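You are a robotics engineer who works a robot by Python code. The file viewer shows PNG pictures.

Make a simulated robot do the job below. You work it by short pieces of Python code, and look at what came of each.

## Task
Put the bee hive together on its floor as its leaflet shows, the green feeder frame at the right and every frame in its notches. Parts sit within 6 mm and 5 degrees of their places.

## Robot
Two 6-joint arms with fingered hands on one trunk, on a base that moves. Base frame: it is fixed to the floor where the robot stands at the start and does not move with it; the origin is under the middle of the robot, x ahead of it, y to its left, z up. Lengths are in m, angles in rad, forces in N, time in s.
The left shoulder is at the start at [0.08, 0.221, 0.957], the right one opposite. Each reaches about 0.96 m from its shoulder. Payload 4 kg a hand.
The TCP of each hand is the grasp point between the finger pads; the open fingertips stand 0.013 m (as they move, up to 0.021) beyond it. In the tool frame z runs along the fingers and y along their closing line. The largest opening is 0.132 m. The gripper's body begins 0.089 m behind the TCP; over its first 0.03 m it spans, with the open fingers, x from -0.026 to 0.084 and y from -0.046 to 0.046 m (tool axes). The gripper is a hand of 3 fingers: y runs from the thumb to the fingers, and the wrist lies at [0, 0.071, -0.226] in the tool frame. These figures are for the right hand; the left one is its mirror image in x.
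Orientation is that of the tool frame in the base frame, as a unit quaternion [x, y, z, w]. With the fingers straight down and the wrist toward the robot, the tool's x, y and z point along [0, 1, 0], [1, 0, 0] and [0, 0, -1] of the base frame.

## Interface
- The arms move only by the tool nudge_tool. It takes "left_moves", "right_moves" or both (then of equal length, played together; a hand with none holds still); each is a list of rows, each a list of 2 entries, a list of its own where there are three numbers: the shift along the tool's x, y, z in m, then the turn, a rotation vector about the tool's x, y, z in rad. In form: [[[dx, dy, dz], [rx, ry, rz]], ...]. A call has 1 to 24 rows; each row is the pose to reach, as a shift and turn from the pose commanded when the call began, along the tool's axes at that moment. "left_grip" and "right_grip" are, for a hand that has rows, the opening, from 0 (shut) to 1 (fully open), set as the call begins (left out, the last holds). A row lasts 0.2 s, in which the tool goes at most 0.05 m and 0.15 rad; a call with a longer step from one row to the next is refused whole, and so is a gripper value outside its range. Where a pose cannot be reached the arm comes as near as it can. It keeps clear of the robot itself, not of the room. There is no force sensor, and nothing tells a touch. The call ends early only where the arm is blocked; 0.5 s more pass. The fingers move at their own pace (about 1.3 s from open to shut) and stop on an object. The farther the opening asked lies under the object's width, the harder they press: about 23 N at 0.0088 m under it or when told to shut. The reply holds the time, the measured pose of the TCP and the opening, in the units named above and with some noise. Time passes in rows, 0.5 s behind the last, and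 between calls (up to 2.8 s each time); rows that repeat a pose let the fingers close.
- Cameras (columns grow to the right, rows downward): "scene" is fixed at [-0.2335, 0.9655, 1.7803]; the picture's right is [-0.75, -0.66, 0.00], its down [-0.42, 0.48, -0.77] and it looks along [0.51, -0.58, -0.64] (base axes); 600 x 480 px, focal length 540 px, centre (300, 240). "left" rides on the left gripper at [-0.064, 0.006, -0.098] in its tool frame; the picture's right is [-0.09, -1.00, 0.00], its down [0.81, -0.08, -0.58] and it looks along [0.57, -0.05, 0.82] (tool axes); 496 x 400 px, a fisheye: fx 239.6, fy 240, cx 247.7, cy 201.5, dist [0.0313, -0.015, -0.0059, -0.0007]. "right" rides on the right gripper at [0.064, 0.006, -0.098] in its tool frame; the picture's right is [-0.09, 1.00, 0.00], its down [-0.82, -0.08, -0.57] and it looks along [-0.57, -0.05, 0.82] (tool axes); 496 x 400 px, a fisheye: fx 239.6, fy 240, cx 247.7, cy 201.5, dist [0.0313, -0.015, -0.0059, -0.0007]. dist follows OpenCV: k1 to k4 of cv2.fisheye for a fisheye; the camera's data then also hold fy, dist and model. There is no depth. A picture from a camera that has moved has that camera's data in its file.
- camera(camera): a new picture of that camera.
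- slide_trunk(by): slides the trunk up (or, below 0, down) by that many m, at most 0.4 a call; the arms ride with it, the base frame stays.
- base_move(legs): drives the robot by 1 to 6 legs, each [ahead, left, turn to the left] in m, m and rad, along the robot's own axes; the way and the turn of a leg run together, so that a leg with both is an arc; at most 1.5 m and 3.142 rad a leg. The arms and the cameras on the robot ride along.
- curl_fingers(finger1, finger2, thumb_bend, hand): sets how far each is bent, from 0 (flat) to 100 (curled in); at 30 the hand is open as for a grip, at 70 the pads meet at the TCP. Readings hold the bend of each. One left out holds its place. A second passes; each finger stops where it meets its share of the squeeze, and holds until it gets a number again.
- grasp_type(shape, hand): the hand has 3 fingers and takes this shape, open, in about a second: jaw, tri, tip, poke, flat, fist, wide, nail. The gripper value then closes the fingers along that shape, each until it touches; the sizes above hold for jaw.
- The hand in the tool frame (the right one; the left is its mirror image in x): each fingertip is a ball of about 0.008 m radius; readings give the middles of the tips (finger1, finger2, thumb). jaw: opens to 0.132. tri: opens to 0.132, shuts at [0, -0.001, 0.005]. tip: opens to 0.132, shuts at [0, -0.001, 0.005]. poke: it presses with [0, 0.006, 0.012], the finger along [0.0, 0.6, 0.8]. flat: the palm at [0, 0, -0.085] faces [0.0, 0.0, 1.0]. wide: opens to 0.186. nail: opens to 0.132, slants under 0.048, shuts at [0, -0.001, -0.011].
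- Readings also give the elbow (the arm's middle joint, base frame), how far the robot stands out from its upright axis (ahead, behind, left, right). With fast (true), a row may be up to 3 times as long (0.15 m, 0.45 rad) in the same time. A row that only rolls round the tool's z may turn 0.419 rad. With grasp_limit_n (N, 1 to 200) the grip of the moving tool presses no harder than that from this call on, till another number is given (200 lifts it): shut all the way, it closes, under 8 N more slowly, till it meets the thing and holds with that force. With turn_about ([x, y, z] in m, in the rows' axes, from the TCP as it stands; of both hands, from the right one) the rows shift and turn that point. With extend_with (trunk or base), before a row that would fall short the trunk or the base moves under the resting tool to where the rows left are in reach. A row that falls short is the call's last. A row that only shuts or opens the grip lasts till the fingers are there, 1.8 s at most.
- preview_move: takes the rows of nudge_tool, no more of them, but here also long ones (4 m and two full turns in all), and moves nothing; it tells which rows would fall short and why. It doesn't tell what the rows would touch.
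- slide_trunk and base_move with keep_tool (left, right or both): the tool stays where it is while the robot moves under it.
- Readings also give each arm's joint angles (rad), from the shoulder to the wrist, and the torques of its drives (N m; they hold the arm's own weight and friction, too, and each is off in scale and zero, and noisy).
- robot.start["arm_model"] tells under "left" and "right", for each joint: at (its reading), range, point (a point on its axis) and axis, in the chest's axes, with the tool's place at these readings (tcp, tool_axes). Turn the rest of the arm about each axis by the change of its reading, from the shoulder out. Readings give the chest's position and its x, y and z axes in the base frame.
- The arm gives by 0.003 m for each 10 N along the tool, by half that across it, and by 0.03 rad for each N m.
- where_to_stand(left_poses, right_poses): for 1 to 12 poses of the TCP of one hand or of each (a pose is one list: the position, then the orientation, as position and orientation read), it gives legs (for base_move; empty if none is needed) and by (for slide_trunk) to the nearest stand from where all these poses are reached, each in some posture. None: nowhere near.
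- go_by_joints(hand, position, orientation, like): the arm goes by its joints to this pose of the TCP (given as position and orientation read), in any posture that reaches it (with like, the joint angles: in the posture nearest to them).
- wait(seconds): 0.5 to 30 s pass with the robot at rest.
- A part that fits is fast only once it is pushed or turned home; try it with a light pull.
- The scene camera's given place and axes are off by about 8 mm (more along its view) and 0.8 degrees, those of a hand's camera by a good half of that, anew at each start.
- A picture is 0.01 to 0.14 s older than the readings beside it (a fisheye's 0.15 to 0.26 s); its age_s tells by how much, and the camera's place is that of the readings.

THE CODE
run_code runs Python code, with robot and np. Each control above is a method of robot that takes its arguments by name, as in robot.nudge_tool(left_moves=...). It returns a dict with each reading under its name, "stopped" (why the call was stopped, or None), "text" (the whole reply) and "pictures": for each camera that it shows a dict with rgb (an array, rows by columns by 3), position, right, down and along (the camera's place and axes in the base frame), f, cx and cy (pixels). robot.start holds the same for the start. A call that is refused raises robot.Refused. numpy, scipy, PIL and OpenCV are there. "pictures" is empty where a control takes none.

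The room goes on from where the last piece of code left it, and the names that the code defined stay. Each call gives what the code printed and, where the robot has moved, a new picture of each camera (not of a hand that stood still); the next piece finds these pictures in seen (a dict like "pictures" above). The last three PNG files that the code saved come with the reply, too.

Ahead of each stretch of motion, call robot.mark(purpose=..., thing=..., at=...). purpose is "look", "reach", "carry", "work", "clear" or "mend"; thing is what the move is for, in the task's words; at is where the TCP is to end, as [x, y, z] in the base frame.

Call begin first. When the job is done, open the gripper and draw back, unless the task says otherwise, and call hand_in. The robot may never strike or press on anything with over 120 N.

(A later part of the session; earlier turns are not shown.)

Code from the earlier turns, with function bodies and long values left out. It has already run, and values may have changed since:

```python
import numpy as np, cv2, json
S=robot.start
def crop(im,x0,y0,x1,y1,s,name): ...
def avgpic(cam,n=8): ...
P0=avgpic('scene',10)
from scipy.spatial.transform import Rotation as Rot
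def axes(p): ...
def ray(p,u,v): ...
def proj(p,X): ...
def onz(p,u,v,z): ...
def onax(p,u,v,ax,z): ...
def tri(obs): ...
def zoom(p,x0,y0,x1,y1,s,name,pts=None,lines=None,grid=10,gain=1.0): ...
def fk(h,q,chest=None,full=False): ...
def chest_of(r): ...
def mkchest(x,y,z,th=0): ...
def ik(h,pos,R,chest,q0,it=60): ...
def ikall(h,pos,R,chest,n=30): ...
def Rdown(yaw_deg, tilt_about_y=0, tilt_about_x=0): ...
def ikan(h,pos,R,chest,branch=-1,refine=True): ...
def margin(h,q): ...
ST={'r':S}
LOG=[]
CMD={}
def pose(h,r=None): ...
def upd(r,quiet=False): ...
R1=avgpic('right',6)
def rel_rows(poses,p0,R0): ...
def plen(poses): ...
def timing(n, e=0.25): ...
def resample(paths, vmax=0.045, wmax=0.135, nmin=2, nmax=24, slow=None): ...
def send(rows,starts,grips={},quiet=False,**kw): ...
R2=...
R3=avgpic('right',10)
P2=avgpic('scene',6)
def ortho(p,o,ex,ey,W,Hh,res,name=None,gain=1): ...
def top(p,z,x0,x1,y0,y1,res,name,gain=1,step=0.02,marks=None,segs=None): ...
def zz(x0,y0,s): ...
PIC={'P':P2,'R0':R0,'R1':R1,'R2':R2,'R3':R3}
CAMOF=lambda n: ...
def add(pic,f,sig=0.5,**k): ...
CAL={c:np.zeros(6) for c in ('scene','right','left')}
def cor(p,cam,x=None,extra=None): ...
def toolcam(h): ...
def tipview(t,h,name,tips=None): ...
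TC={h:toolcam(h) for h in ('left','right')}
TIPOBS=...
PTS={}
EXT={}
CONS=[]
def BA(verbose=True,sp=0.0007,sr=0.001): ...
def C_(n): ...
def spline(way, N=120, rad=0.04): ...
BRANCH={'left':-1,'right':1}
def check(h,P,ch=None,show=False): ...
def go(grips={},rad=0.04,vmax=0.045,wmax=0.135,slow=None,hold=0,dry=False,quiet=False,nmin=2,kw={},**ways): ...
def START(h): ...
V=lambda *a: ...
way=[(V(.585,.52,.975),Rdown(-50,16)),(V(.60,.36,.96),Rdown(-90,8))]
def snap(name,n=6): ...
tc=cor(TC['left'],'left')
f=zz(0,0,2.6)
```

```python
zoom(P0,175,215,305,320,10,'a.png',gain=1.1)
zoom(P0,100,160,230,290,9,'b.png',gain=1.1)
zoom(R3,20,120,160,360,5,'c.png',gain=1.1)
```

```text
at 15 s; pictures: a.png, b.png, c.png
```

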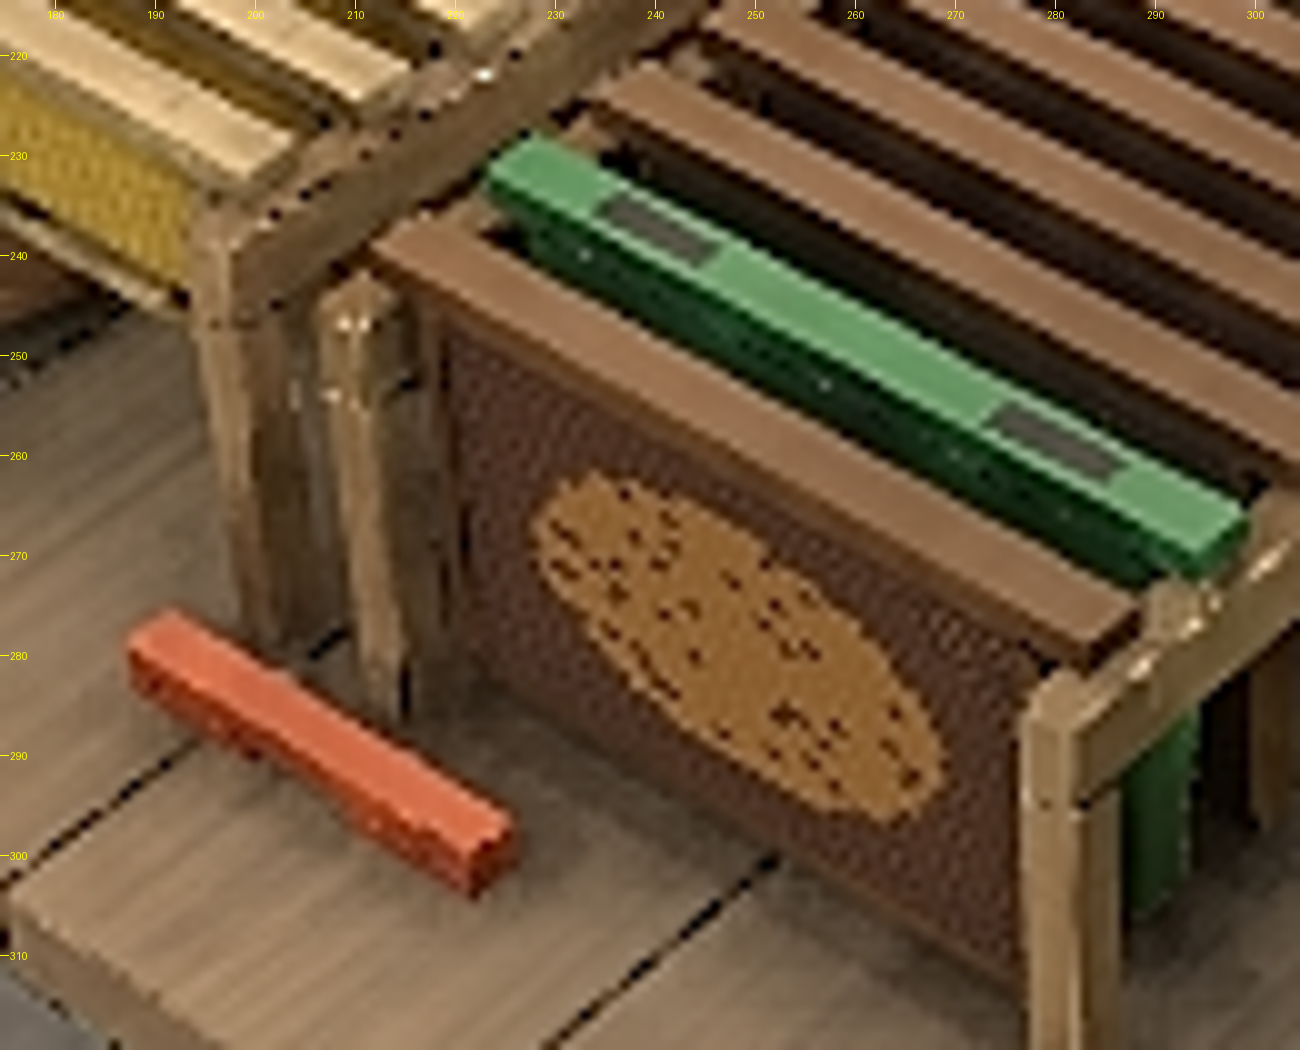

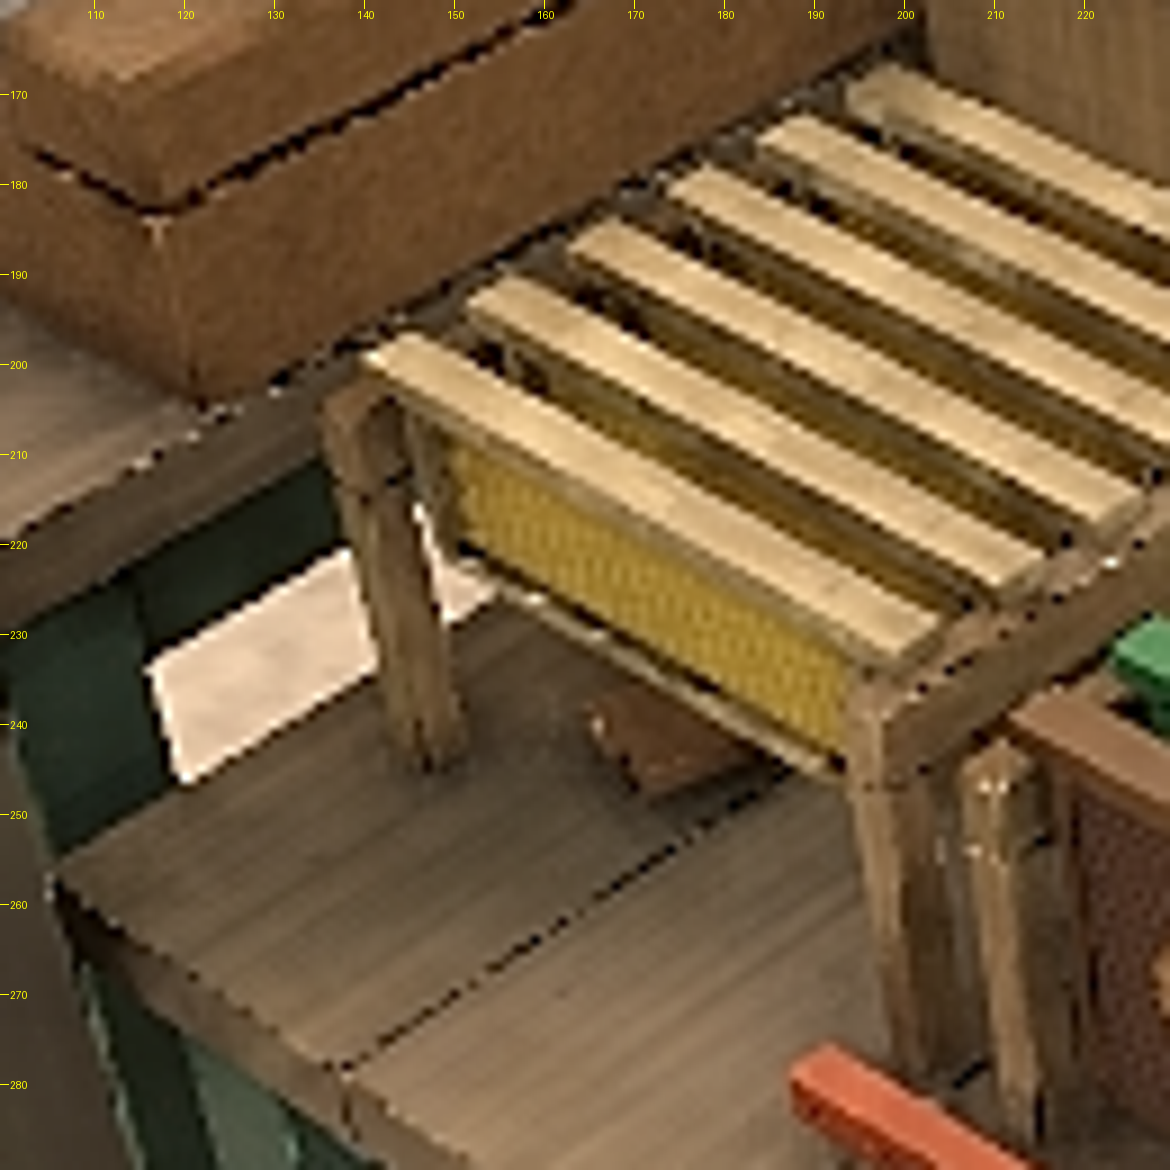

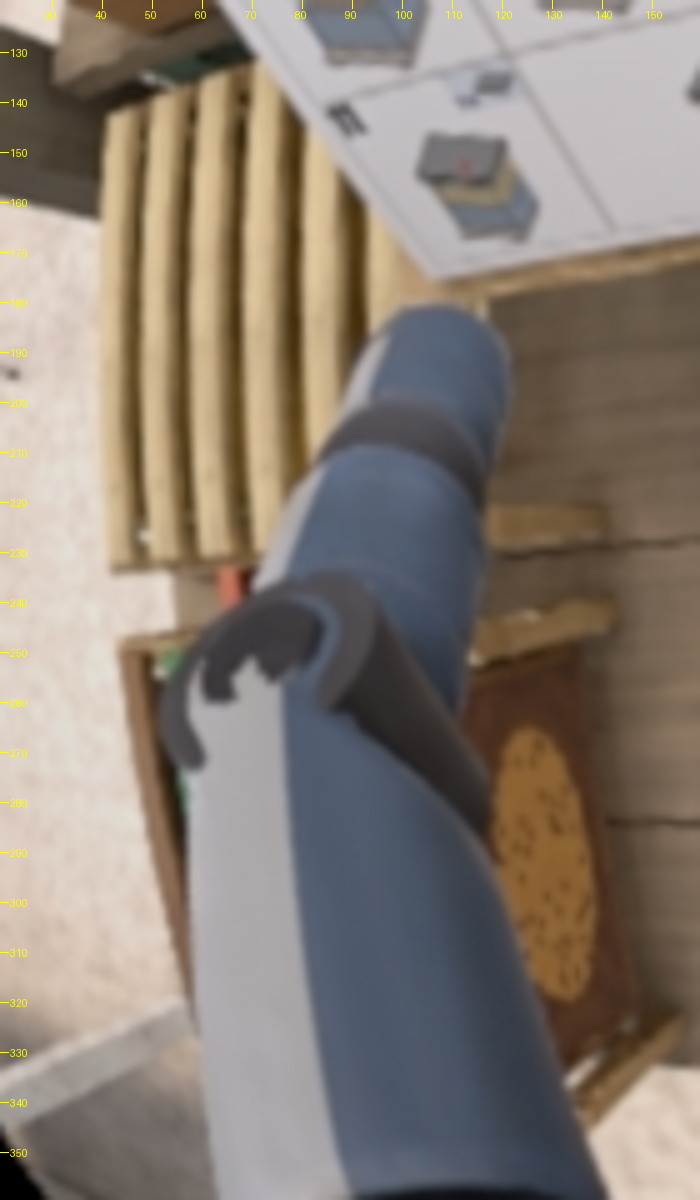

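```python
add('L1',zz(50,40,5.5),rFR=(880,155),rFL=(962,152),rBR=(892,643),rBL=(957,643),gBR=(272,765),gBL=(362,763),gp1=(171,391),gp2=(226,386),gp3=(287,600),gp4=(232,603))
add('L1',zz(130,170,4.6),tBL=(581,384),y1BR=(233,617),y1BL=(287,620),y2BR=(140,606),y2BL=(183,609))
add('L1',zz(0,0,2.6),0.8,t1=(747,82),t2=(710,354),t3=(683,544))
add('P',zz(175,215,10),0.6,rBL=(124,640),rBR=(170,609),rFL=(470,850),rFR=(518,819),gBL=(483,172),gBR=(535,135),gp3=(590,210),gp4=(626,187),gp1=(730,245),gp2=(695,268),t2=(8,888))
add('P',zz(100,160,9),0.6,tBL=(48,876),t3=(340,1072),y1BL=(362,358),y1BR=(410,330),y2BL=(466,300),y2BR=(512,274))
add('P',zz(100,150,5),0.8,t1=(583,910))
add('R3',zz(20,120,5),0.8,y1BL=(108,116),y2BL=(153,98))
for n,(a,b) in dict(lt1=(184.3,162.8),lt2=(185.5,200.5),lt3=(297,191.5)).items(): pass
TIPOBS+= [('left',[-.012,.030,.005],184.6,163.2),('left',[.012,.030,.005],186.2,200.2),('left',[0,-.031,.004],296.6,191.3)]
CONS.append(lambda X:np.array([X[a][2]-X[b][2] for a,b in [('t1','t2'),('t2','t3'),('t3','tBL'),('t1','y0FL'),('rFR','rFL'),('rFL','rBL'),('rBL','rBR'),('gBR','gBL'),('gBR','gp1'),('gp1','gp2'),('gp2','gp3'),('gp3','gp4'),('y1BL','y1BR'),('y1BL','y2BL'),('y2BL','y2BR')]])/0.0004)
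BA()
```

```text
cost 38.43511543298572 258
scene [-0.0003 -0.0026 -0.0338  0.0043  0.0094  0.0057]
right [0.003  0.0028 0.0046 0.     0.0003 0.0003]
left [ 0.0029  0.0003 -0.0059 -0.0033  0.0067 -0.0007]
L1 [-0.0001  0.      0.0002 -0.0001 -0.0001  0.0002]
R0 [-0.0001  0.0001  0.     -0.0001 -0.     -0.0001]
R2 [-0.     -0.0006  0.0005 -0.0006 -0.      0.    ]
R3 [ 0.0002  0.0005 -0.0009  0.0006 -0.0001 -0.0001]
R2 {'bFL': [1.5, 0.0]}
R3 {}
P {'fBL': [-1.0, 0.4], 'sRF': [0.5, -0.9]}
R0 {'bFL': [0.8, -1.8], 'b0FL': [1.1, 0.0], 'bFR': [-4.4, 3.2]}
L1 {}
tips [[0.5, -0.8], [-0.2, -0.0], [-0.0, 1.5], [0.6, -1.8], [0.8, -0.6], [-0.8, -0.3], [-0.9, -0.3], [-0.5, 1.1], [0.9, 1.6]]
b0FL [ 0.7725 -0.5348  0.8099]
bBR [ 1.0547 -0.7949  0.9679]
bFL [ 0.772  -0.5404  0.9679]
bFR [ 0.7821 -0.8046  0.9679]
fBL [ 0.7879 -0.1332  0.7826]
fBR [ 0.797  -0.4054  0.7826]
fFL [ 0.5149 -0.1423  0.7827]
fFR [ 0.5253 -0.4149  0.7826]
fiBL [ 0.7722 -0.1515  0.7826]
fiBR [ 0.7788 -0.3874  0.7826]
gBL [0.6631 0.235  0.8823]
gBR [0.6647 0.2143 0.8823]
gp1 [0.5887 0.2159 0.8823]
gp2 [0.5886 0.2273 0.8823]
gp3 [0.6282 0.229  0.8823]
gp4 [0.6288 0.2169 0.8823]
lFL [ 0.4669 -0.1456  0.7639]
lFR [ 0.4783 -0.4157  0.7638]
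rBL [0.723  0.3365 0.7411]
rBR [0.7244 0.3182 0.7411]
rFL [0.5854 0.331  0.7411]
rFR [0.5869 0.3122 0.7411]
sLB [ 0.5363 -0.2098  0.7826]
sLF [ 0.5173 -0.2075  0.7826]
sRB [ 0.5417 -0.3483  0.7826]
sRF [ 0.5234 -0.35    0.7826]
t1 [0.5301 0.4059 0.7197]
t2 [0.6903 0.4101 0.7197]
t3 [0.8526 0.4167 0.7197]
tBL [1.0075 0.4226 0.7197]
y0FL [ 0.7745 -0.5356  0.7197]
y1BL [0.9626 0.2904 0.8825]
y1BR [0.9651 0.2675 0.8825]
y2BL [0.9639 0.2458 0.8825]
y2BR [0.9655 0.2261 0.8826]
at 15 s; pictures: none, as the robot has not moved
```

```python
L1=C_('L1'); f=zz(50,40,5.5)
print('leg',onz(L1,*f(822,378),.72),onz(L1,*f(822,420),.72),onz(L1,*f(745,372),.72))
print('frame1 top edges',onz(L1,*f(452,0),.8823),onz(L1,*f(545,640),.8823),onz(L1,*f(312,0),.8823),onz(L1,*f(438,665),.8823))
for z in (.725,.735,.745): print('frame bottom',onz(L1,*f(722,0),z),onz(L1,*f(735,350),z))
tc=cor(TC['left'],'left')
print('finger',[onax(tc,*f(a,b),0,-.012) for a,b in [(743,681),(615,735)]],[onax(tc,*f(a,b),0,.012) for a,b in [(752,884),(645,955)]])
f=zz(130,170,4.6); print('thumb',[onax(tc,*f(a,b),0,0) for a,b in [(768,100),(850,188),(905,250),(1045,375)]])
print(ST['r']['left_bend'])
pr=robot.camera(camera='right')['pictures']['right']; print(pr['position'],R3['position'],pr['along'],R3['along'],pr['right'],R3['right'])
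for r in LOG: print(r['left_position'],r['right_position'],r['chest position'], fk('right',r['right_joint angles'],chest_of(r))[0])
```

```text
leg [0.6539 0.2953 0.72  ] [0.6664 0.2952 0.72  ] [0.6529 0.274  0.72  ]
frame1 top edges [0.5335 0.2735 0.8823] [0.6349 0.2767 0.8823] [0.5308 0.2521 0.8823] [0.6407 0.2559 0.8823]
frame bottom [0.5517 0.2703 0.725 ] [0.6447 0.2727 0.725 ]
frame bottom [0.5507 0.2729 0.735 ] [0.6408 0.2751 0.735 ]
frame bottom [0.5497 0.2754 0.745 ] [0.637  0.2776 0.745 ]
finger [array([-0.012 ,  0.0295,  0.0046]), array([-0.012 ,  0.0384, -0.0068])] [array([0.012 , 0.0299, 0.0061]), array([ 0.012 ,  0.038 , -0.0068])]
thumb [array([ 0.    , -0.0307,  0.0056]), array([ 0.    , -0.0371, -0.0109]), array([ 0.    , -0.0408, -0.0209]), array([ 0.    , -0.0507, -0.0382])]
[57.0, 57.0, 57.0]
[ 0.7318 -0.308   1.348 ] [ 0.73   -0.3082  1.3475] [ 0.0544  0.0545 -0.997 ] [ 0.0541  0.0526 -0.9971] [-0.0693 -0.9958 -0.0581] [-0.0701 -0.996  -0.0564]
[0.5327, 0.6859, 0.7375] [0.2691, -0.2063, 1.167] [0.0042, 0.002, 1.1266] [ 0.2677 -0.2063  1.1668]
[0.5321, 0.686, 0.738] [0.7407, -0.3004, 1.0229] [0.0036, 0.0009, 1.128] [ 0.7387 -0.3006  1.0244]
[0.5309, 0.6859, 0.9467] [0.7404, -0.2997, 1.2323] [0.0037, 0.0005, 1.3372] [ 0.7381 -0.3012  1.2338]
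[0.5984, 0.3583, 0.9636] [0.7408, -0.3006, 1.2328] [0.004, -0.0007, 1.3359] [ 0.7387 -0.3025  1.233 ]
at 15 s; pictures: none, as the robot has not moved
```

```python
PAIRS={'left':[],'right':[]}
def addpair(h,r,c):
    p,R=pose(h,r); PAIRS[h].append((R.T@(c['position']-p),R.T@axes(c)))
for h in PAIRS: addpair(h,S,S['pictures'][h])
for r,c in [(LOG[0],R1),(LOG[1],R2),(LOG[2],R3),(LOG[3],pr)]: addpair('right',r,c)
addpair('left',LOG[3],PIC['L1'])
def nomcam(h):
    # mean over both hands (mirror images of each other)
    M=np.diag([-1.,1,1]); o='left' if h=='right' else 'right'
    L=PAIRS[h]+[(M@t,M@A@np.diag([-1.,1,1])) for t,A in PAIRS[o]]
    return np.mean([t for t,_ in L],0),Rot.from_matrix([A for _,A in L]).mean().as_matrix()
def blend(A,B,k): return A[0]+k*(B[0]-A[0]),Rot.from_rotvec(k*Rot.from_matrix(B[1]@A[1].T).as_rotvec()).as_matrix()@A[1]
EST={}
def measure(h):
    c=robot.camera(camera=h)['pictures'][h]; addpair(h,ST['r'],c); t,A=nomcam(h)
    R=axes(c)@A.T; EST[h]=blend(pose(h),(c['position']-R@t,R),0.5); return EST[h]
def refresh(k=1.0):
    for h in ('left','right'):
        e=measure(h); CMD[h]=blend(CMD[h],e,k) if h in CMD and k<1 else e
def setcam(p,h,tool):
    t,A=nomcam(h); p['position']=tool[0]+tool[1]@t; p['right'],p['down'],p['along']=(tool[1]@A).T; p['tool']=tool
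def snap(name,n=6):
    h=CAMOF(name); p=avgpic(h,n); p['reading']=ST['r']
    if h!='scene': setcam(p,h,EST[h])
    PIC[name]=p; return p
def go(grips={},rad=0.04,vmax=0.045,wmax=0.135,slow=None,hold=0,pre=0,dry=False,nmin=2,kw={},gain=0.7,**ways):
    starts={h:CMD[h] for h in ways}
    paths={h:(w if len(w)>50 else spline([starts[h]]+list(w),rad=rad)) for h,w in ways.items()}
    rows=resample(paths,vmax,wmax,nmin=nmin,slow=slow)
    for h in rows: rows[h]=[starts[h]]*pre+rows[h]+[rows[h][-1]]*hold
    n=len(next(iter(rows.values())))
    for h in rows:
        if dry or min(margin(h,ikan(h,p,R,chest_of(ST['r']),BRANCH[h])) for p,R in rows[h])<0.03: check(h,rows[h],show=(dry==2))
    if dry:
        print('rows',n, robot.preview_move(**{h+'_moves':rel_rows(rows[h][:24],*starts[h]) for h in rows})['text'].split('\n')[0]); return rows
    assert n<=24,n
    r=send(rows,starts,grips,True,**kw); print('t',r['time'],'rows',n,'stopped',r['stopped'],'chest z',r['chest position'][2])
    for h in ('left','right'):
        e=measure(h)
        if h in rows:
            T=rows[h][-1]; d=e[0]-T[0]; big=np.linalg.norm(d)>0.004 or r['stopped']
            print('  ',h,e[0],'err mm',(d*1000).round(1),'deg',np.degrees(Rot.from_matrix(e[1]@T[1].T).as_rotvec()).round(2),'w',r[h+'_width'],'q',np.round(r[h+'_joint angles'],2))
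            CMD[h]=blend(T,e,1.0 if (big and gain>0) else gain)
        else: CMD[h]=blend(CMD[h],e,0.3 if np.linalg.norm(e[0]-CMD[h][0])<0.003 else 1.0)
    ST['ok']=r['stopped'] is None and 'short' not in r['text']
    return r
refresh(); print(nomcam('left'),nomcam('right'))
rc=np.mean([PTS[n] for n in ('rFR','rFL','rBR','rBL')],0); ra=(PTS['rBR']+PTS['rBL']-PTS['rFR']-PTS['rFL']); ra/=np.linalg.norm(ra); ryaw=np.degrees(np.arctan2(ra[1],ra[0])); print(rc,ryaw)
Rr=Rdown(-90+ryaw,0,-15); print(Rr)
if Rr[1,2]>0: Rr=Rdown(-90+ryaw,0,15); print(Rr)
g=rc-0.045*ra; g[2]=0.7365
hov=g-0.06*Rr[:,2]+V(0,.004,0); print(g,hov)
go(left=[(V(.606,.365,.88),Rr),(hov,Rr)],dry=True);
```

```text
(array([-0.0633,  0.0067, -0.0973]), array([[-0.093 ,  0.8149,  0.572 ],
       [-0.9957, -0.0755, -0.0543],
       [-0.0011, -0.5746,  0.8184]])) (array([ 0.0633,  0.0067, -0.0973]), array([[-0.093 , -0.8149, -0.572 ],
       [ 0.9957, -0.0755, -0.0543],
       [ 0.0011, -0.5746,  0.8184]]))
[0.6549 0.3245 0.7411] 2.3955737288260686
[[ 0.9991  0.0404  0.0108]
 [ 0.0418 -0.9651 -0.2586]
 [ 0.      0.2588 -0.9659]]
[0.61   0.3226 0.7365] [0.6093 0.3421 0.7945]
 check left min margin 0.14 at 0/5 lowest elbow [0.2746 0.2529 1.0146]
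rows 5 every row is in reach
at 15 s; pictures: scene
```

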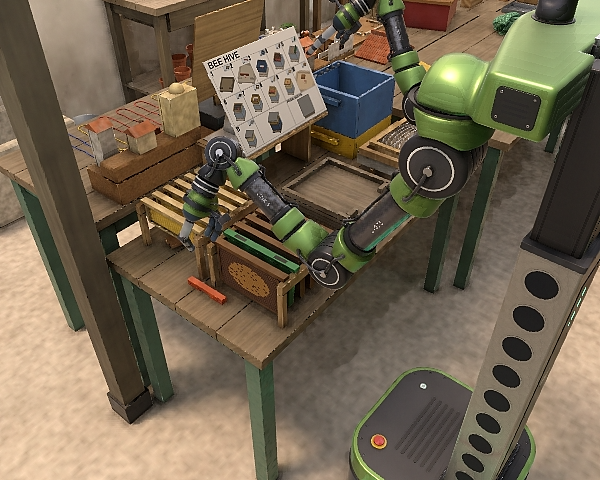

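```python
robot.mark(purpose='reach',thing='red entrance block',at=g.tolist())
go(left=[(V(.606,.365,.88),Rr),(hov,Rr)],grips={'left':0.23},vmax=0.035)
snap('L2'); L2=C_('L2')
zoom(L2,120,20,380,300,4.5,'a.png',pts=[PTS[n] for n in ('rFR','rFL','rBR','rBL','t2','t3','tBL')],gain=1.2)
print(ST['r']['left_fingertips'])
```

```text
t 16.6 rows 6 stopped None chest z 1.3359
   left [0.6098 0.3413 0.7921] err mm [ 0.4 -0.8 -2.4] deg [-0.36  0.01 -0.21] w 0.0304 q [ 0.21  0.44  0.    1.29 -0.42 -1.64 -1.79]
[[-0.0114, 0.0225, 0.0045], [0.0121, 0.0227, 0.0044], [-0.0001, -0.0234, 0.005]]
at 17 s; pictures: scene, left, a.png
```

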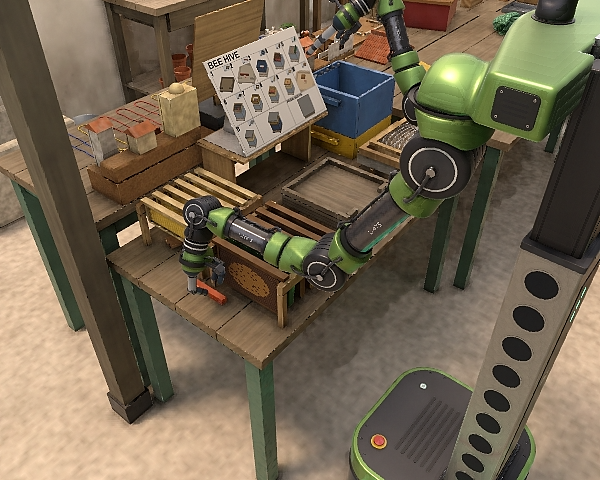

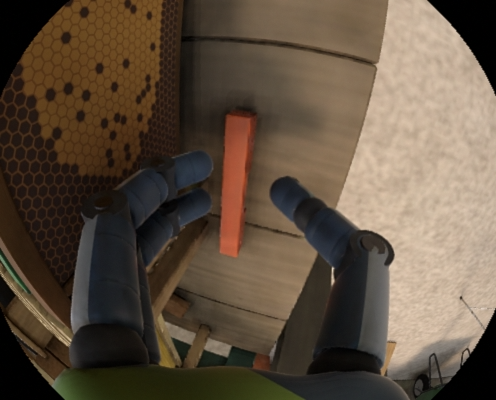

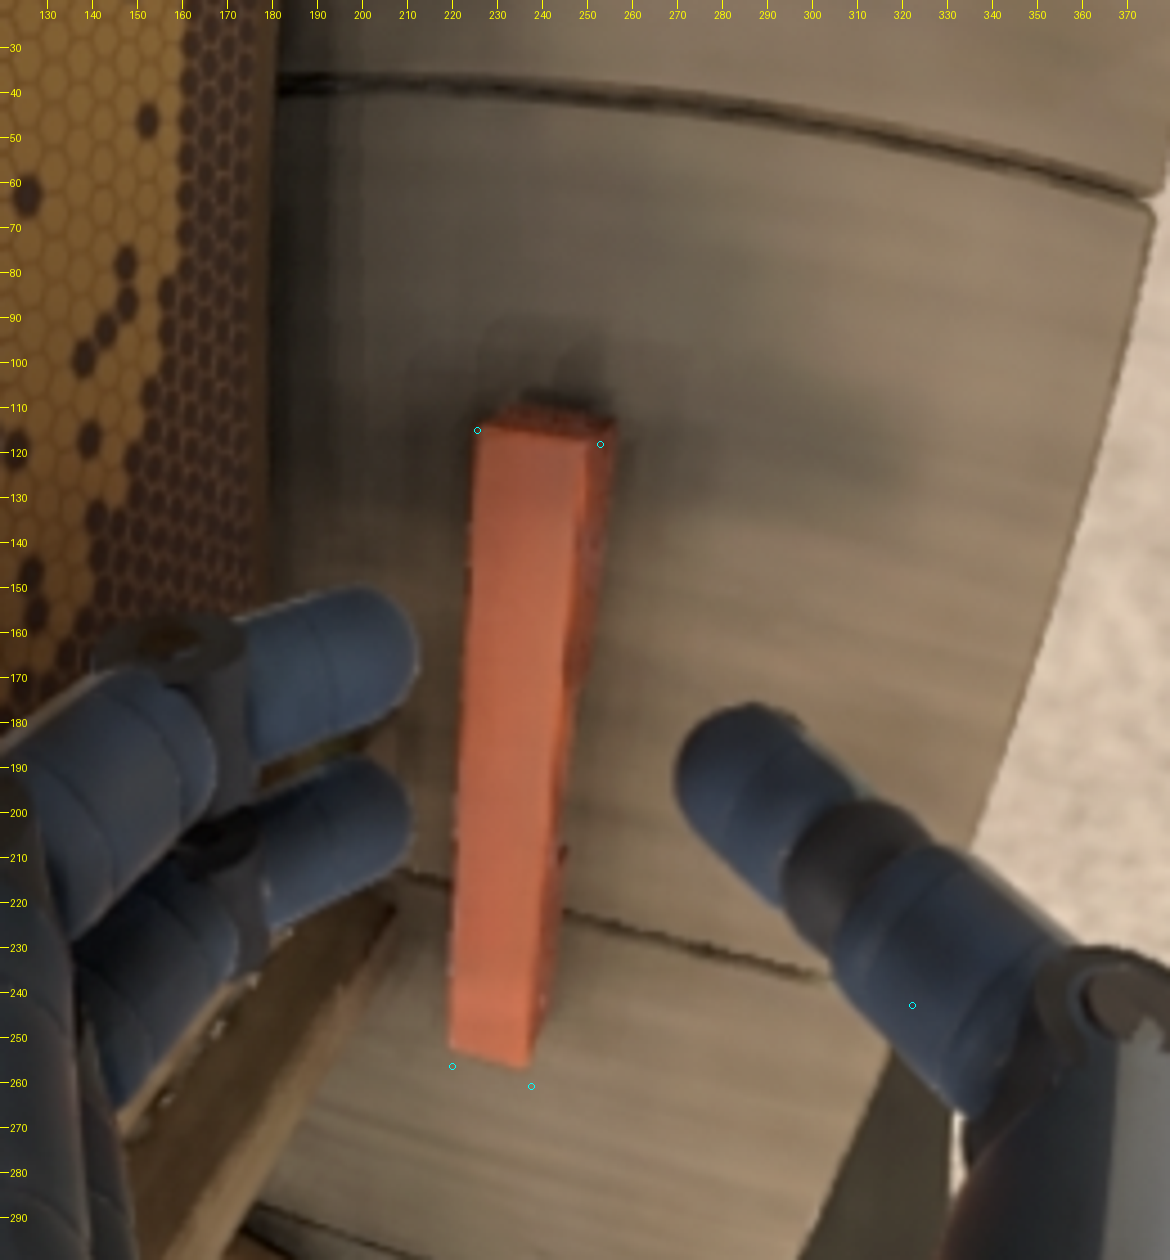

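```python
add('L2',zz(120,20,4.5),0.5,rFR=(477,425),rFL=(589,439),rBR=(447,1048),rBL=(528,1068),t1=(1160,201),r0FL=(618,421))
add('P',zz(175,215,10),0.6,r0FL=(474,900))
CONS.append(lambda X:np.array([X['r0FL'][2]-X['t1'][2],X['r0FL'][0]-X['rFL'][0],X['r0FL'][1]-X['rFL'][1]])/0.0004)
TIPOBS+= [('left',[-.012,.0226,.005],198.3,164.0),('left',[.012,.0226,.005],198.6,200.7),('left',[0,-.0234,.004],283.3,190.5)]
BA()
```

```text
cost 47.46188635804649 287
scene [ 0.0042 -0.0027 -0.0362  0.004   0.0072  0.0058]
right [ 0.0031  0.0027  0.0046 -0.0009  0.0002 -0.0001]
left [ 0.0033  0.0004 -0.0062 -0.0036  0.0042 -0.0045]
L1 [ 0.     -0.0004 -0.0004 -0.0003  0.0002  0.0002]
L2 [ 0.0001  0.0007  0.0007  0.0001 -0.0002  0.0003]
R0 [-0.0002  0.0001 -0.     -0.0001  0.0001 -0.0001]
R2 [-0.0001 -0.0007  0.0004 -0.0007  0.      0.    ]
R3 [ 0.0003  0.0004 -0.0008  0.0005 -0.0002 -0.0001]
R2 {'bFL': [1.5, 0.0]}
R3 {}
P {'fBL': [-1.1, 0.4], 'rFL': [0.1, 1.0]}
R0 {'bFL': [0.6, -1.8], 'bFR': [-4.5, 3.1]}
L1 {}
L2 {}
tips [[0.5, -0.8], [-0.2, -0.0], [-0.1, 1.4], [1.0, -2.5], [1.1, -1.3], [-1.0, -0.1], [-0.8, -0.7], [-0.5, 0.6], [0.6, 1.5], [-0.3, -0.6], [-0.1, 1.1], [0.3, 1.1]]
b0FL [ 0.7722 -0.5349  0.8098]
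bBR [ 1.0547 -0.7949  0.9676]
bFL [ 0.772  -0.5407  0.9676]
bFR [ 0.7821 -0.805   0.9676]
fBL [ 0.7874 -0.1331  0.7824]
fBR [ 0.7967 -0.4055  0.7823]
fFL [ 0.5142 -0.1424  0.7824]
fFR [ 0.5247 -0.4152  0.7824]
fiBL [ 0.7717 -0.1515  0.7824]
fiBR [ 0.7785 -0.3875  0.7824]
gBL [0.6664 0.2316 0.8787]
gBR [0.6682 0.2105 0.8787]
gp1 [0.5904 0.2121 0.8788]
gp2 [0.5903 0.2238 0.8788]
gp3 [0.6308 0.2255 0.8787]
gp4 [0.6315 0.2131 0.8787]
lFL [ 0.4663 -0.1458  0.764 ]
lFR [ 0.4779 -0.4159  0.764 ]
r0FL [0.5876 0.3287 0.7181]
rBL [0.7263 0.3346 0.7351]
rBR [0.728  0.3156 0.7351]
rFL [0.5872 0.3285 0.7352]
rFR [0.5884 0.3101 0.7351]
sLB [ 0.5356 -0.2098  0.7823]
sLF [ 0.5166 -0.2076  0.7823]
sRB [ 0.5412 -0.3485  0.7823]
sRF [ 0.5227 -0.3502  0.7823]
t1 [0.531  0.4044 0.718 ]
t2 [0.6909 0.409  0.718 ]
t3 [0.8538 0.4158 0.7179]
tBL [1.0094 0.4219 0.7179]
y0FL [ 0.7743 -0.5363  0.7181]
y1BL [0.962  0.2902 0.8829]
y1BR [0.9647 0.2672 0.8829]
y2BL [0.9633 0.2456 0.883 ]
y2BR [0.9652 0.2259 0.883 ]
at 17 s; pictures: none, as the robot has not moved
```

```python
tc=cor(TC['left'],'left'); print('pip outer',onax(tc,82,213,0,-.02),onax(tc,104,205,0,-.02))
rc=np.mean([PTS[n] for n in ('rFR','rFL','rBR','rBL')],0); ra=(PTS['rBR']+PTS['rBL']-PTS['rFR']-PTS['rFL']); ra/=np.linalg.norm(ra); ryaw=np.degrees(np.arctan2(ra[1],ra[0])); print(rc,ryaw)
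Rr=Rdown(-90+ryaw,0,-13); g=rc-0.044*ra+V(0,.0022,0); g[2]=0.7355; print(g)
go(left=[(g+V(0,.002,.025),Rr),(g,Rr)],vmax=0.02,rad=0.015)
snap('L3'); L3=C_('L3')
zoom(L3,150,100,340,330,5,'a.png',pts=[PTS[n] for n in ('rFR','rFL','rBR','rBL','r0FL')],gain=1.3)
print(ST['r']['left_fingertips'],ST['r']['left_joint torques'])
```

```text
pip outer [-0.02    0.0536 -0.0503] [-0.02    0.0473 -0.0449]
[0.6575 0.3222 0.7351] 2.3663375180724673
[0.6135 0.3226 0.7355]
t 17.8 rows 4 stopped None chest z 1.3368
   left [0.6135 0.3246 0.7403] err mm [-0.1  2.1  4.8] deg [ 0.38 -0.04 -0.19] w 0.0308 q [ 0.16  0.45  0.    1.12 -0.48 -1.51 -1.67]
[[-0.0114, 0.0225, 0.0045], [0.0121, 0.0227, 0.0044], [0.0006, -0.0226, 0.0042]] [-5.11, 22.46, -0.42, 4.84, 0.59, -0.29, -0.35]
at 18 s; pictures: scene, left, a.png
```

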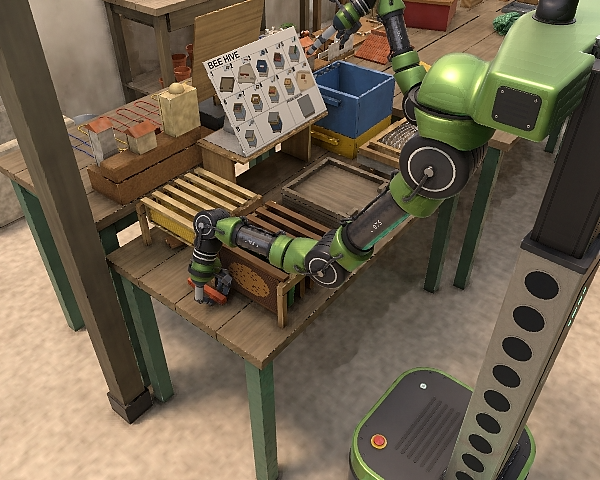

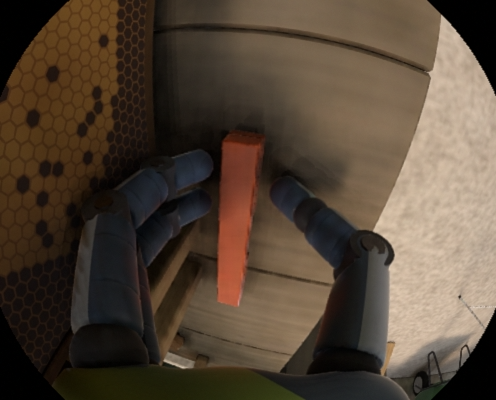

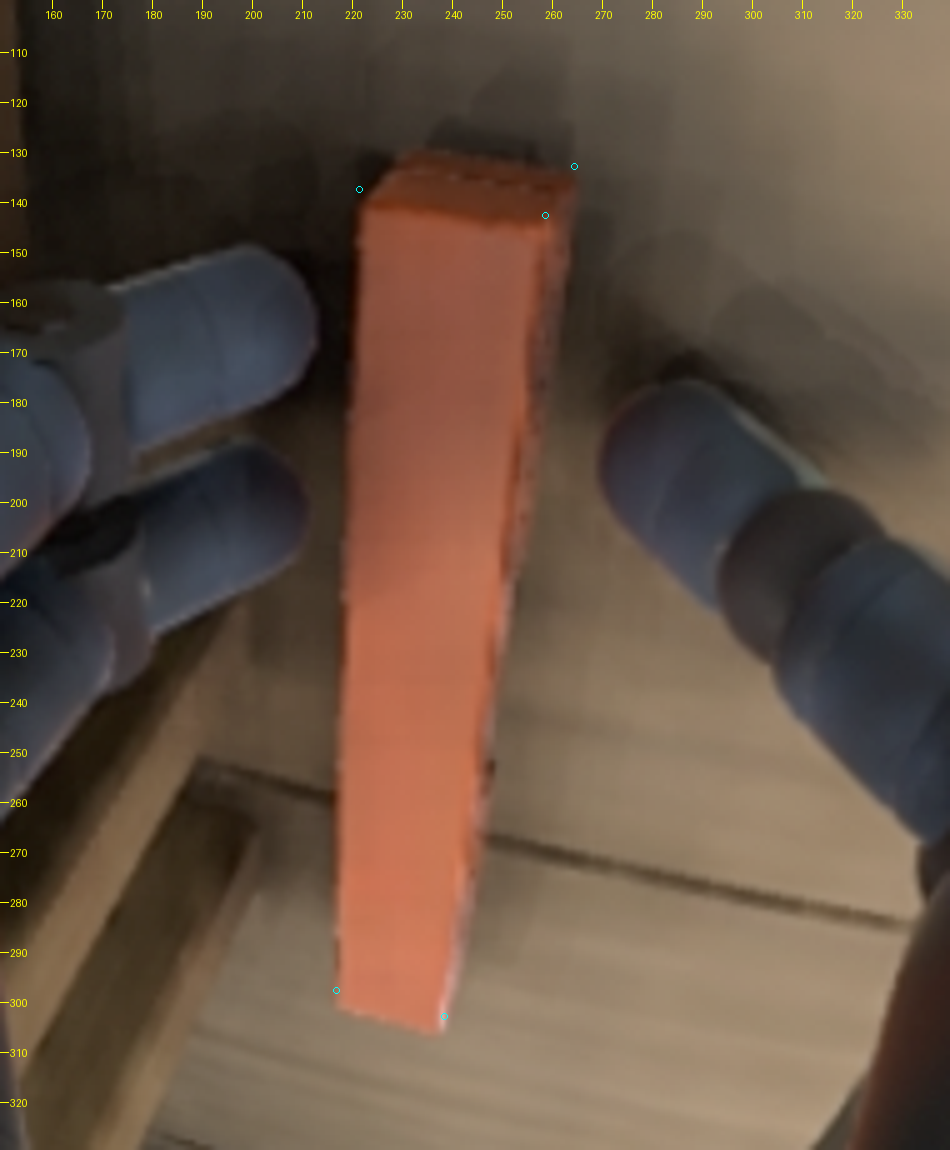

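```python
for r in [S]+LOG: print(np.round(r['left_joint angles'],2),r['left_joint torques'])
add('L3',zz(150,100,5),0.6,rFR=(361,205),rFL=(545,226),rBR=(335,1008),rBL=(441,1034),r0FL=(577,176))
add('L3',zz(0,0,1),1.0,t1=(430.5,72))
BA(False)
for n in ('rFR','rFL','rBR','rBL','r0FL','t1','fBL','gBL','y1BL'): print(n,PTS[n])
print(CAL,EXT)
```

```text
[ 0.72  0.65  0.    1.35 -0.53 -2.01 -0.82] [-3.22, 30.51, -0.02, 7.35, -0.02, -0.22, -0.25]
[ 0.72  0.65  0.    1.35 -0.53 -2.01 -0.82] [-2.66, 31.5, 0.15, 7.37, -0.12, -0.27, -0.35]
[ 0.72  0.65  0.    1.35 -0.53 -2.02 -0.82] [-3.08, 30.67, 0.04, 7.41, -0.11, -0.2, -0.33]
[ 0.72  0.65  0.    1.36 -0.53 -2.02 -0.82] [-3.03, 30.84, 0.1, 7.33, -0.15, -0.27, -0.32]
[ 0.14  0.43  0.    1.78 -0.72 -1.87 -2.  ] [-2.3, 24.48, -0.67, 7.05, -0.12, -0.19, -0.34]
[ 0.21  0.44  0.    1.29 -0.42 -1.64 -1.79] [-3.64, 26.28, -0.11, 8.14, 0.01, -0.22, -0.32]
[ 0.16  0.45  0.    1.12 -0.48 -1.51 -1.67] [-5.11, 22.46, -0.42, 4.84, 0.59, -0.29, -0.35]
rFR [0.588  0.3111 0.7381]
rFL [0.5867 0.329  0.7381]
rBR [0.7261 0.3162 0.7382]
rBL [0.7247 0.3348 0.7382]
r0FL [0.5873 0.3292 0.7201]
t1 [0.531  0.4044 0.7199]
fBL [ 0.7876 -0.1332  0.7828]
gBL [0.665  0.2328 0.8805]
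y1BL [0.9619 0.2899 0.8832]
{'scene': array([ 0.0016, -0.0023, -0.0332,  0.0046,  0.0085,  0.006 ]), 'right': array([ 0.0031,  0.0027,  0.0046, -0.0005,  0.0003,  0.0001]), 'left': array([ 0.0032,  0.0004, -0.0062, -0.0036,  0.0047, -0.0031])} {'R0': array([-0.0001,  0.0001,  0.    , -0.0001,  0.    , -0.0001]), 'R2': array([-0.0001, -0.0007,  0.0005, -0.0006,  0.    ,  0.    ]), 'R3': array([ 0.0002,  0.0005, -0.0008,  0.0006, -0.0002, -0.0001]), 'L1': array([ 0.0001, -0.0005, -0.0002, -0.0003, -0.    ,  0.0001]), 'L2': array([ 0.0001,  0.0008,  0.0018,  0.0001, -0.0005,  0.0004]), 'L3': array([-0.0002, -0.0002, -0.0008,  0.    ,  0.0005, -0.0001])}
at 18 s; pictures: none, as the robot has not moved
```

```python
def grip(gl=None,gr=None,limit=None,n=1):
    a={}
    z=[[[0,0,0],[0,0,0]]]*n
    if gl is not None: a.update(left_moves=z,left_grip=float(gl))
    if gr is not None: a.update(right_moves=z,right_grip=float(gr))
    if limit: a['grasp_limit_n']=limit
    r=upd(robot.nudge_tool(**a),True)
    for h in ('left','right'):
        e=measure(h)
        if h+'_moves' in a: print('t',r['time'],h,e[0],'w',r[h+'_width'],r[h+'_fingertips'],r[h+'_joint torques'])
    return r
grip(gl=0,limit=16)
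snap('L4'); L4=C_('L4')
zoom(L4,150,100,340,330,5,'a.png',pts=[PTS[n] for n in ('rFR','rFL','rBR','rBL','r0FL')],gain=1.3)
```

```text
t 19.2 left [0.6151 0.3239 0.7373] w 0.0158 [[-0.012, 0.0147, 0.0057], [0.0119, 0.0148, 0.0049], [0.0001, -0.015, 0.0031]] [-2.96, 24.01, -0.33, 7.17, 0.19, -0.42, -0.41]
at 19 s; pictures: scene, left, a.png
```

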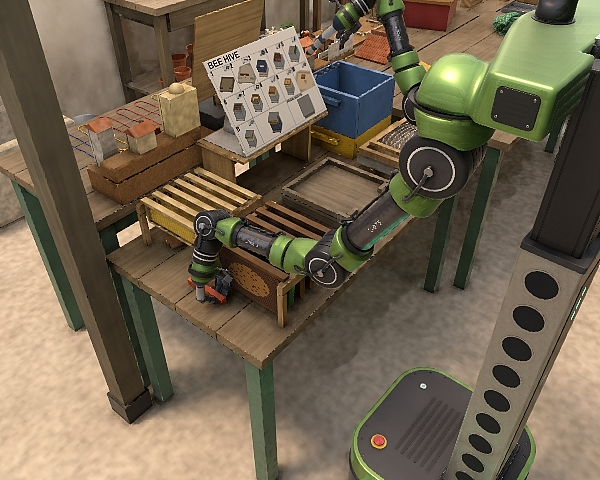

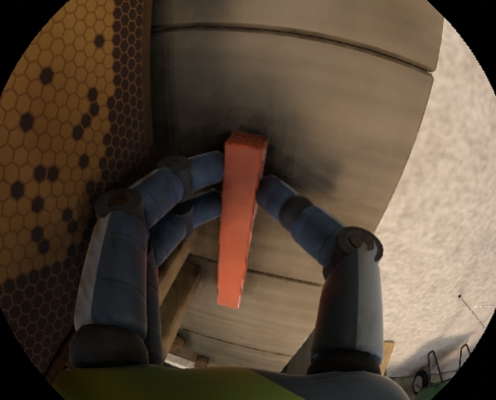

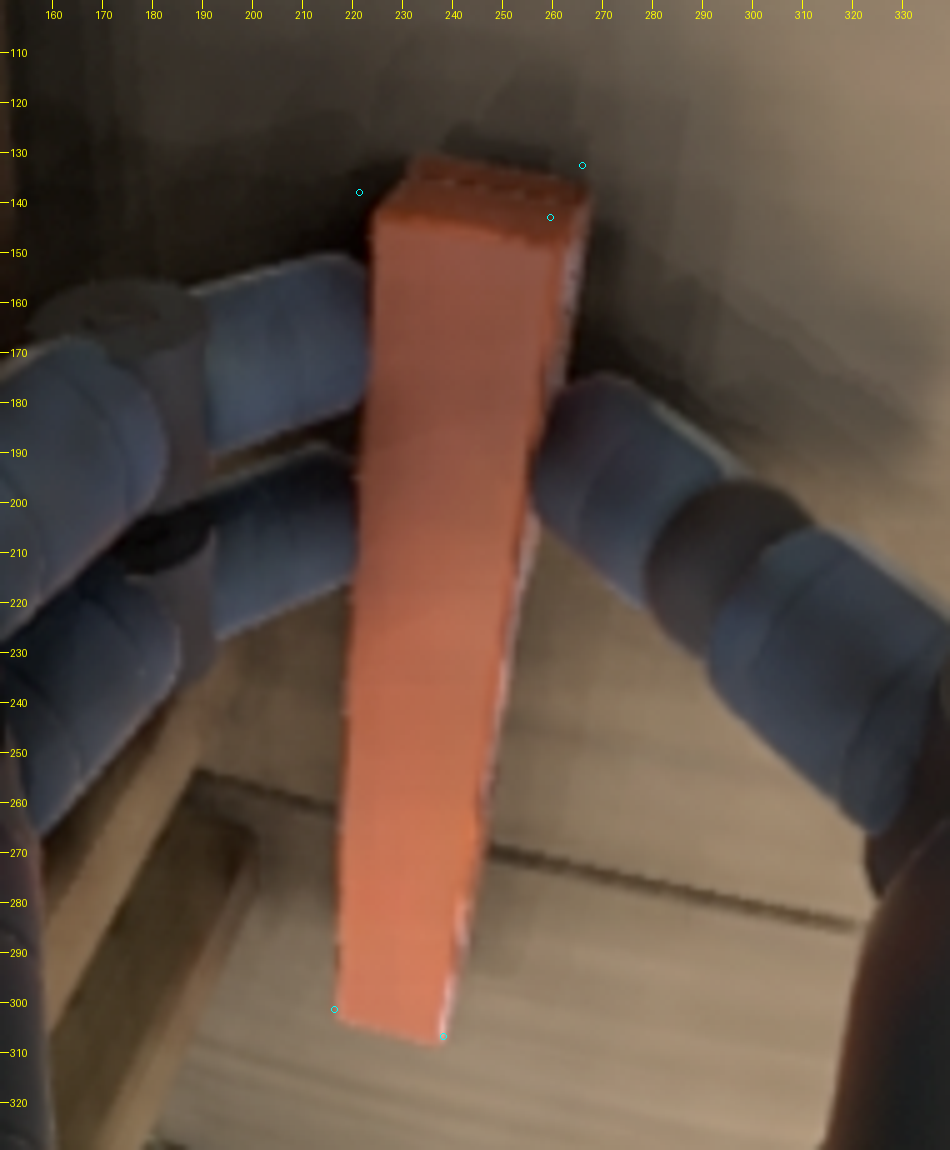

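```python
Pc=C_('P'); r2=C_('R2'); r3=C_('R3'); r1=C_('R1'); r0=C_('R0')
print('leaflet BR',tri([(Pc,326.5,109.5),(r2,385.5,89),(r3,330,146)]))
print('leaflet BL',tri([(Pc,246,155.5),(r2,21,153.5),(r3,106.5,175)]))
print('leaflet top R', onax(Pc,293,26,1,-.47),'top L',onax(Pc,202,62,1,-.045))
zoom(R3,325,190,400,335,8,'a.png',gain=1.2)
zoom(P2,340,100,440,200,10,'b.png',gain=1.2)
zoom(R2,400,170,496,380,6,'c.png',gain=1.2)
def stand_search(tasks,xs,ys,zs,topn=6):
    out=[]
    for bx in xs:
        for by in ys:
            for z in zs:
                ch=mkchest(bx,by,z); m=9
                for h,p,R in tasks:
                    q=ikan(h,p,R,ch,BRANCH[h]); mm=margin(h,q)
                    if q is not None: mm=min(mm,(q[3]-0.45)*0.6)
                    m=min(m,mm)
                    if m<-0.3: break
                out.append((round(m,2),round(bx,2),round(by,2),round(z,2)))
    return sorted(out)[::-1][:topn]
Rn=Rdown(-88)
TA=[('left',V(.528,-.232,.783),Rdown(182,0,-13)),('left',V(.528,-.232,.84),Rdown(182,0,-13))]
TB=[('left',V(.89,-.543,.96),Rn),('right',V(.94,-.793,.96),Rn),('left',V(.63,-.543,1.02),Rn),('right',V(.68,-.793,1.02),Rn),('left',V(.63,-.149,1.0),Rn),('right',V(.68,-.399,1.0),Rn),('left',V(.63,-.149,.933),Rn)]
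TD=[('left',V(.543,y,z),Rn) for y in (.045,.265) for z in (.883,1.08)]+[('left',V(.656,y,z),Rn) for y in (-.174,-.374) for z in (.94,1.1)]
TE=[('left',V(.84,y,z),Rn) for y in (.055,.275) for z in (.885,.97)]+[('left',V(.656,y,z),Rn) for y in (-.174,-.374) for z in (1.04,1.13)]+[('left',V(.86,.245,.735),Rn)]
xs=np.arange(0,.31,.05); ys=np.arange(-.6,.11,.05); zs=np.arange(1.3,1.59,.04)
for n,T in dict(A=TA,B=TB,AB=TA+TB,D=TD,BD=TB+TD,E=TE[:-1],DE=TD+TE[:-1]).items(): print(n,stand_search(T,xs,ys,zs))
```

```text
leaflet BR (array([ 0.8356, -0.4397,  0.9432]), [array([-0.2, -0.1]), array([0.2, 1.2]), array([ 0.1, -0.3])])
leaflet BL (array([ 0.8199, -0.0189,  0.9486]), [array([-0. , -0.1]), array([ 0.3, -0.1]), array([-0.2,  0.1])])
leaflet top R [ 1.0169 -0.47    1.1888] top L [ 1.0114 -0.045   1.1869]
A [(np.float64(0.7), np.float64(0.3), np.float64(-0.25), np.float64(1.5)), (np.float64(0.69), np.float64(0.25), np.float64(-0.25), np.float64(1.5)), (np.float64(0.68), np.float64(0.3), np.float64(-0.3), np.float64(1.54)), (np.float64(0.68), np.float64(0.3), np.float64(-0.6), np.float64(1.54)), (np.float64(0.67), np.float64(0.3), np.float64(-0.2), np.float64(1.5)), (np.float64(0.67), np.float64(0.25), np.float64(-0.3), np.float64(1.5))]
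B [(np.float64(-0.23), np.float64(0.3), np.float64(-0.6), np.float64(1.58)), (np.float64(-0.26), np.float64(0.25), np.float64(-0.6), np.float64(1.54)), (np.float64(-0.27), np.float64(0.3), np.float64(-0.55), np.float64(1.58)), (np.float64(-0.3), np.float64(0.3), np.float64(-0.55), np.float64(1.3)), (np.float64(-0.31), np.float64(0.3), np.float64(-0.5), np.float64(1.3)), (np.float64(-0.32), np.float64(0.3), np.float64(-0.6), np.float64(1.54))]
AB [(np.float64(-0.23), np.float64(0.3), np.float64(-0.6), np.float64(1.58)), (np.float64(-0.26), np.float64(0.25), np.float64(-0.6), np.float64(1.54)), (np.float64(-0.27), np.float64(0.3), np.float64(-0.55), np.float64(1.58)), (np.float64(-0.3), np.float64(0.3), np.float64(-0.55), np.float64(1.3)), (np.float64(-0.31), np.float64(0.3), np.float64(-0.5), np.float64(1.3)), (np.float64(-0.32), np.float64(0.3), np.float64(-0.6), np.float64(1.54))]
D [(np.float64(-0.1), np.float64(0.05), np.float64(-0.4), np.float64(1.54)), (np.float64(-0.12), np.float64(0.1), np.float64(-0.4), np.float64(1.58)), (np.float64(-0.13), np.float64(0.1), np.float64(-0.35), np.float64(1.58)), (np.float64(-0.13), np.float64(0.0), np.float64(-0.4), np.float64(1.46)), (np.float64(-0.16), np.float64(0.05), np.float64(-0.45), np.float64(1.5)), (np.float64(-0.17), np.float64(0.15), np.float64(-0.45), np.float64(1.58))]
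BD [(np.float64(-0.3), np.float64(0.3), np.float64(-0.55), np.float64(1.3)), (np.float64(-0.31), np.float64(0.3), np.float64(-0.5), np.float64(1.3)), (np.float64(-0.32), np.float64(0.3), np.float64(-0.6), np.float64(1.54)), (np.float64(-0.34), np.float64(0.25), np.float64(-0.6), np.float64(1.5)), (np.float64(-0.36), np.float64(0.2), np.float64(-0.6), np.float64(1.46)), (np.float64(-0.37), np.float64(0.3), np.float64(-0.55), np.float64(1.54))]
E [(np.float64(-0.3), np.float64(0.3), np.float64(-0.1), np.float64(1.3)), (np.float64(-0.3), np.float64(0.25), np.float64(0.0), np.float64(1.3)), (np.float64(-0.31), np.float64(0.3), np.float64(-0.05), np.float64(1.58)), (np.float64(-0.31), np.float64(0.3), np.float64(-0.15), np.float64(1.58)), (np.float64(-0.31), np.float64(0.3), np.float64(-0.25), np.float64(1.54)), (np.float64(-0.31), np.float64(0.3), np.float64(-0.35), np.float64(1.46))]
DE [(np.float64(-0.3), np.float64(0.25), np.float64(0.1), np.float64(1.46)), (np.float64(-0.3), np.float64(0.25), np.float64(-0.55), np.float64(1.34)), (np.float64(-0.3), np.float64(0.2), np.float64(-0.05), np.float64(1.38)), (np.float64(-0.3), np.float64(0.2), np.float64(-0.1), np.float64(1.34)), (np.float64(-0.3), np.float64(0.1), np.float64(-0.25), np.float64(1.46)), (np.float64(-0.3), np.float64(0.1), np.float64(-0.45), np.float64(1.46))]
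at 19 s; pictures: a.png, b.png, c.png
```

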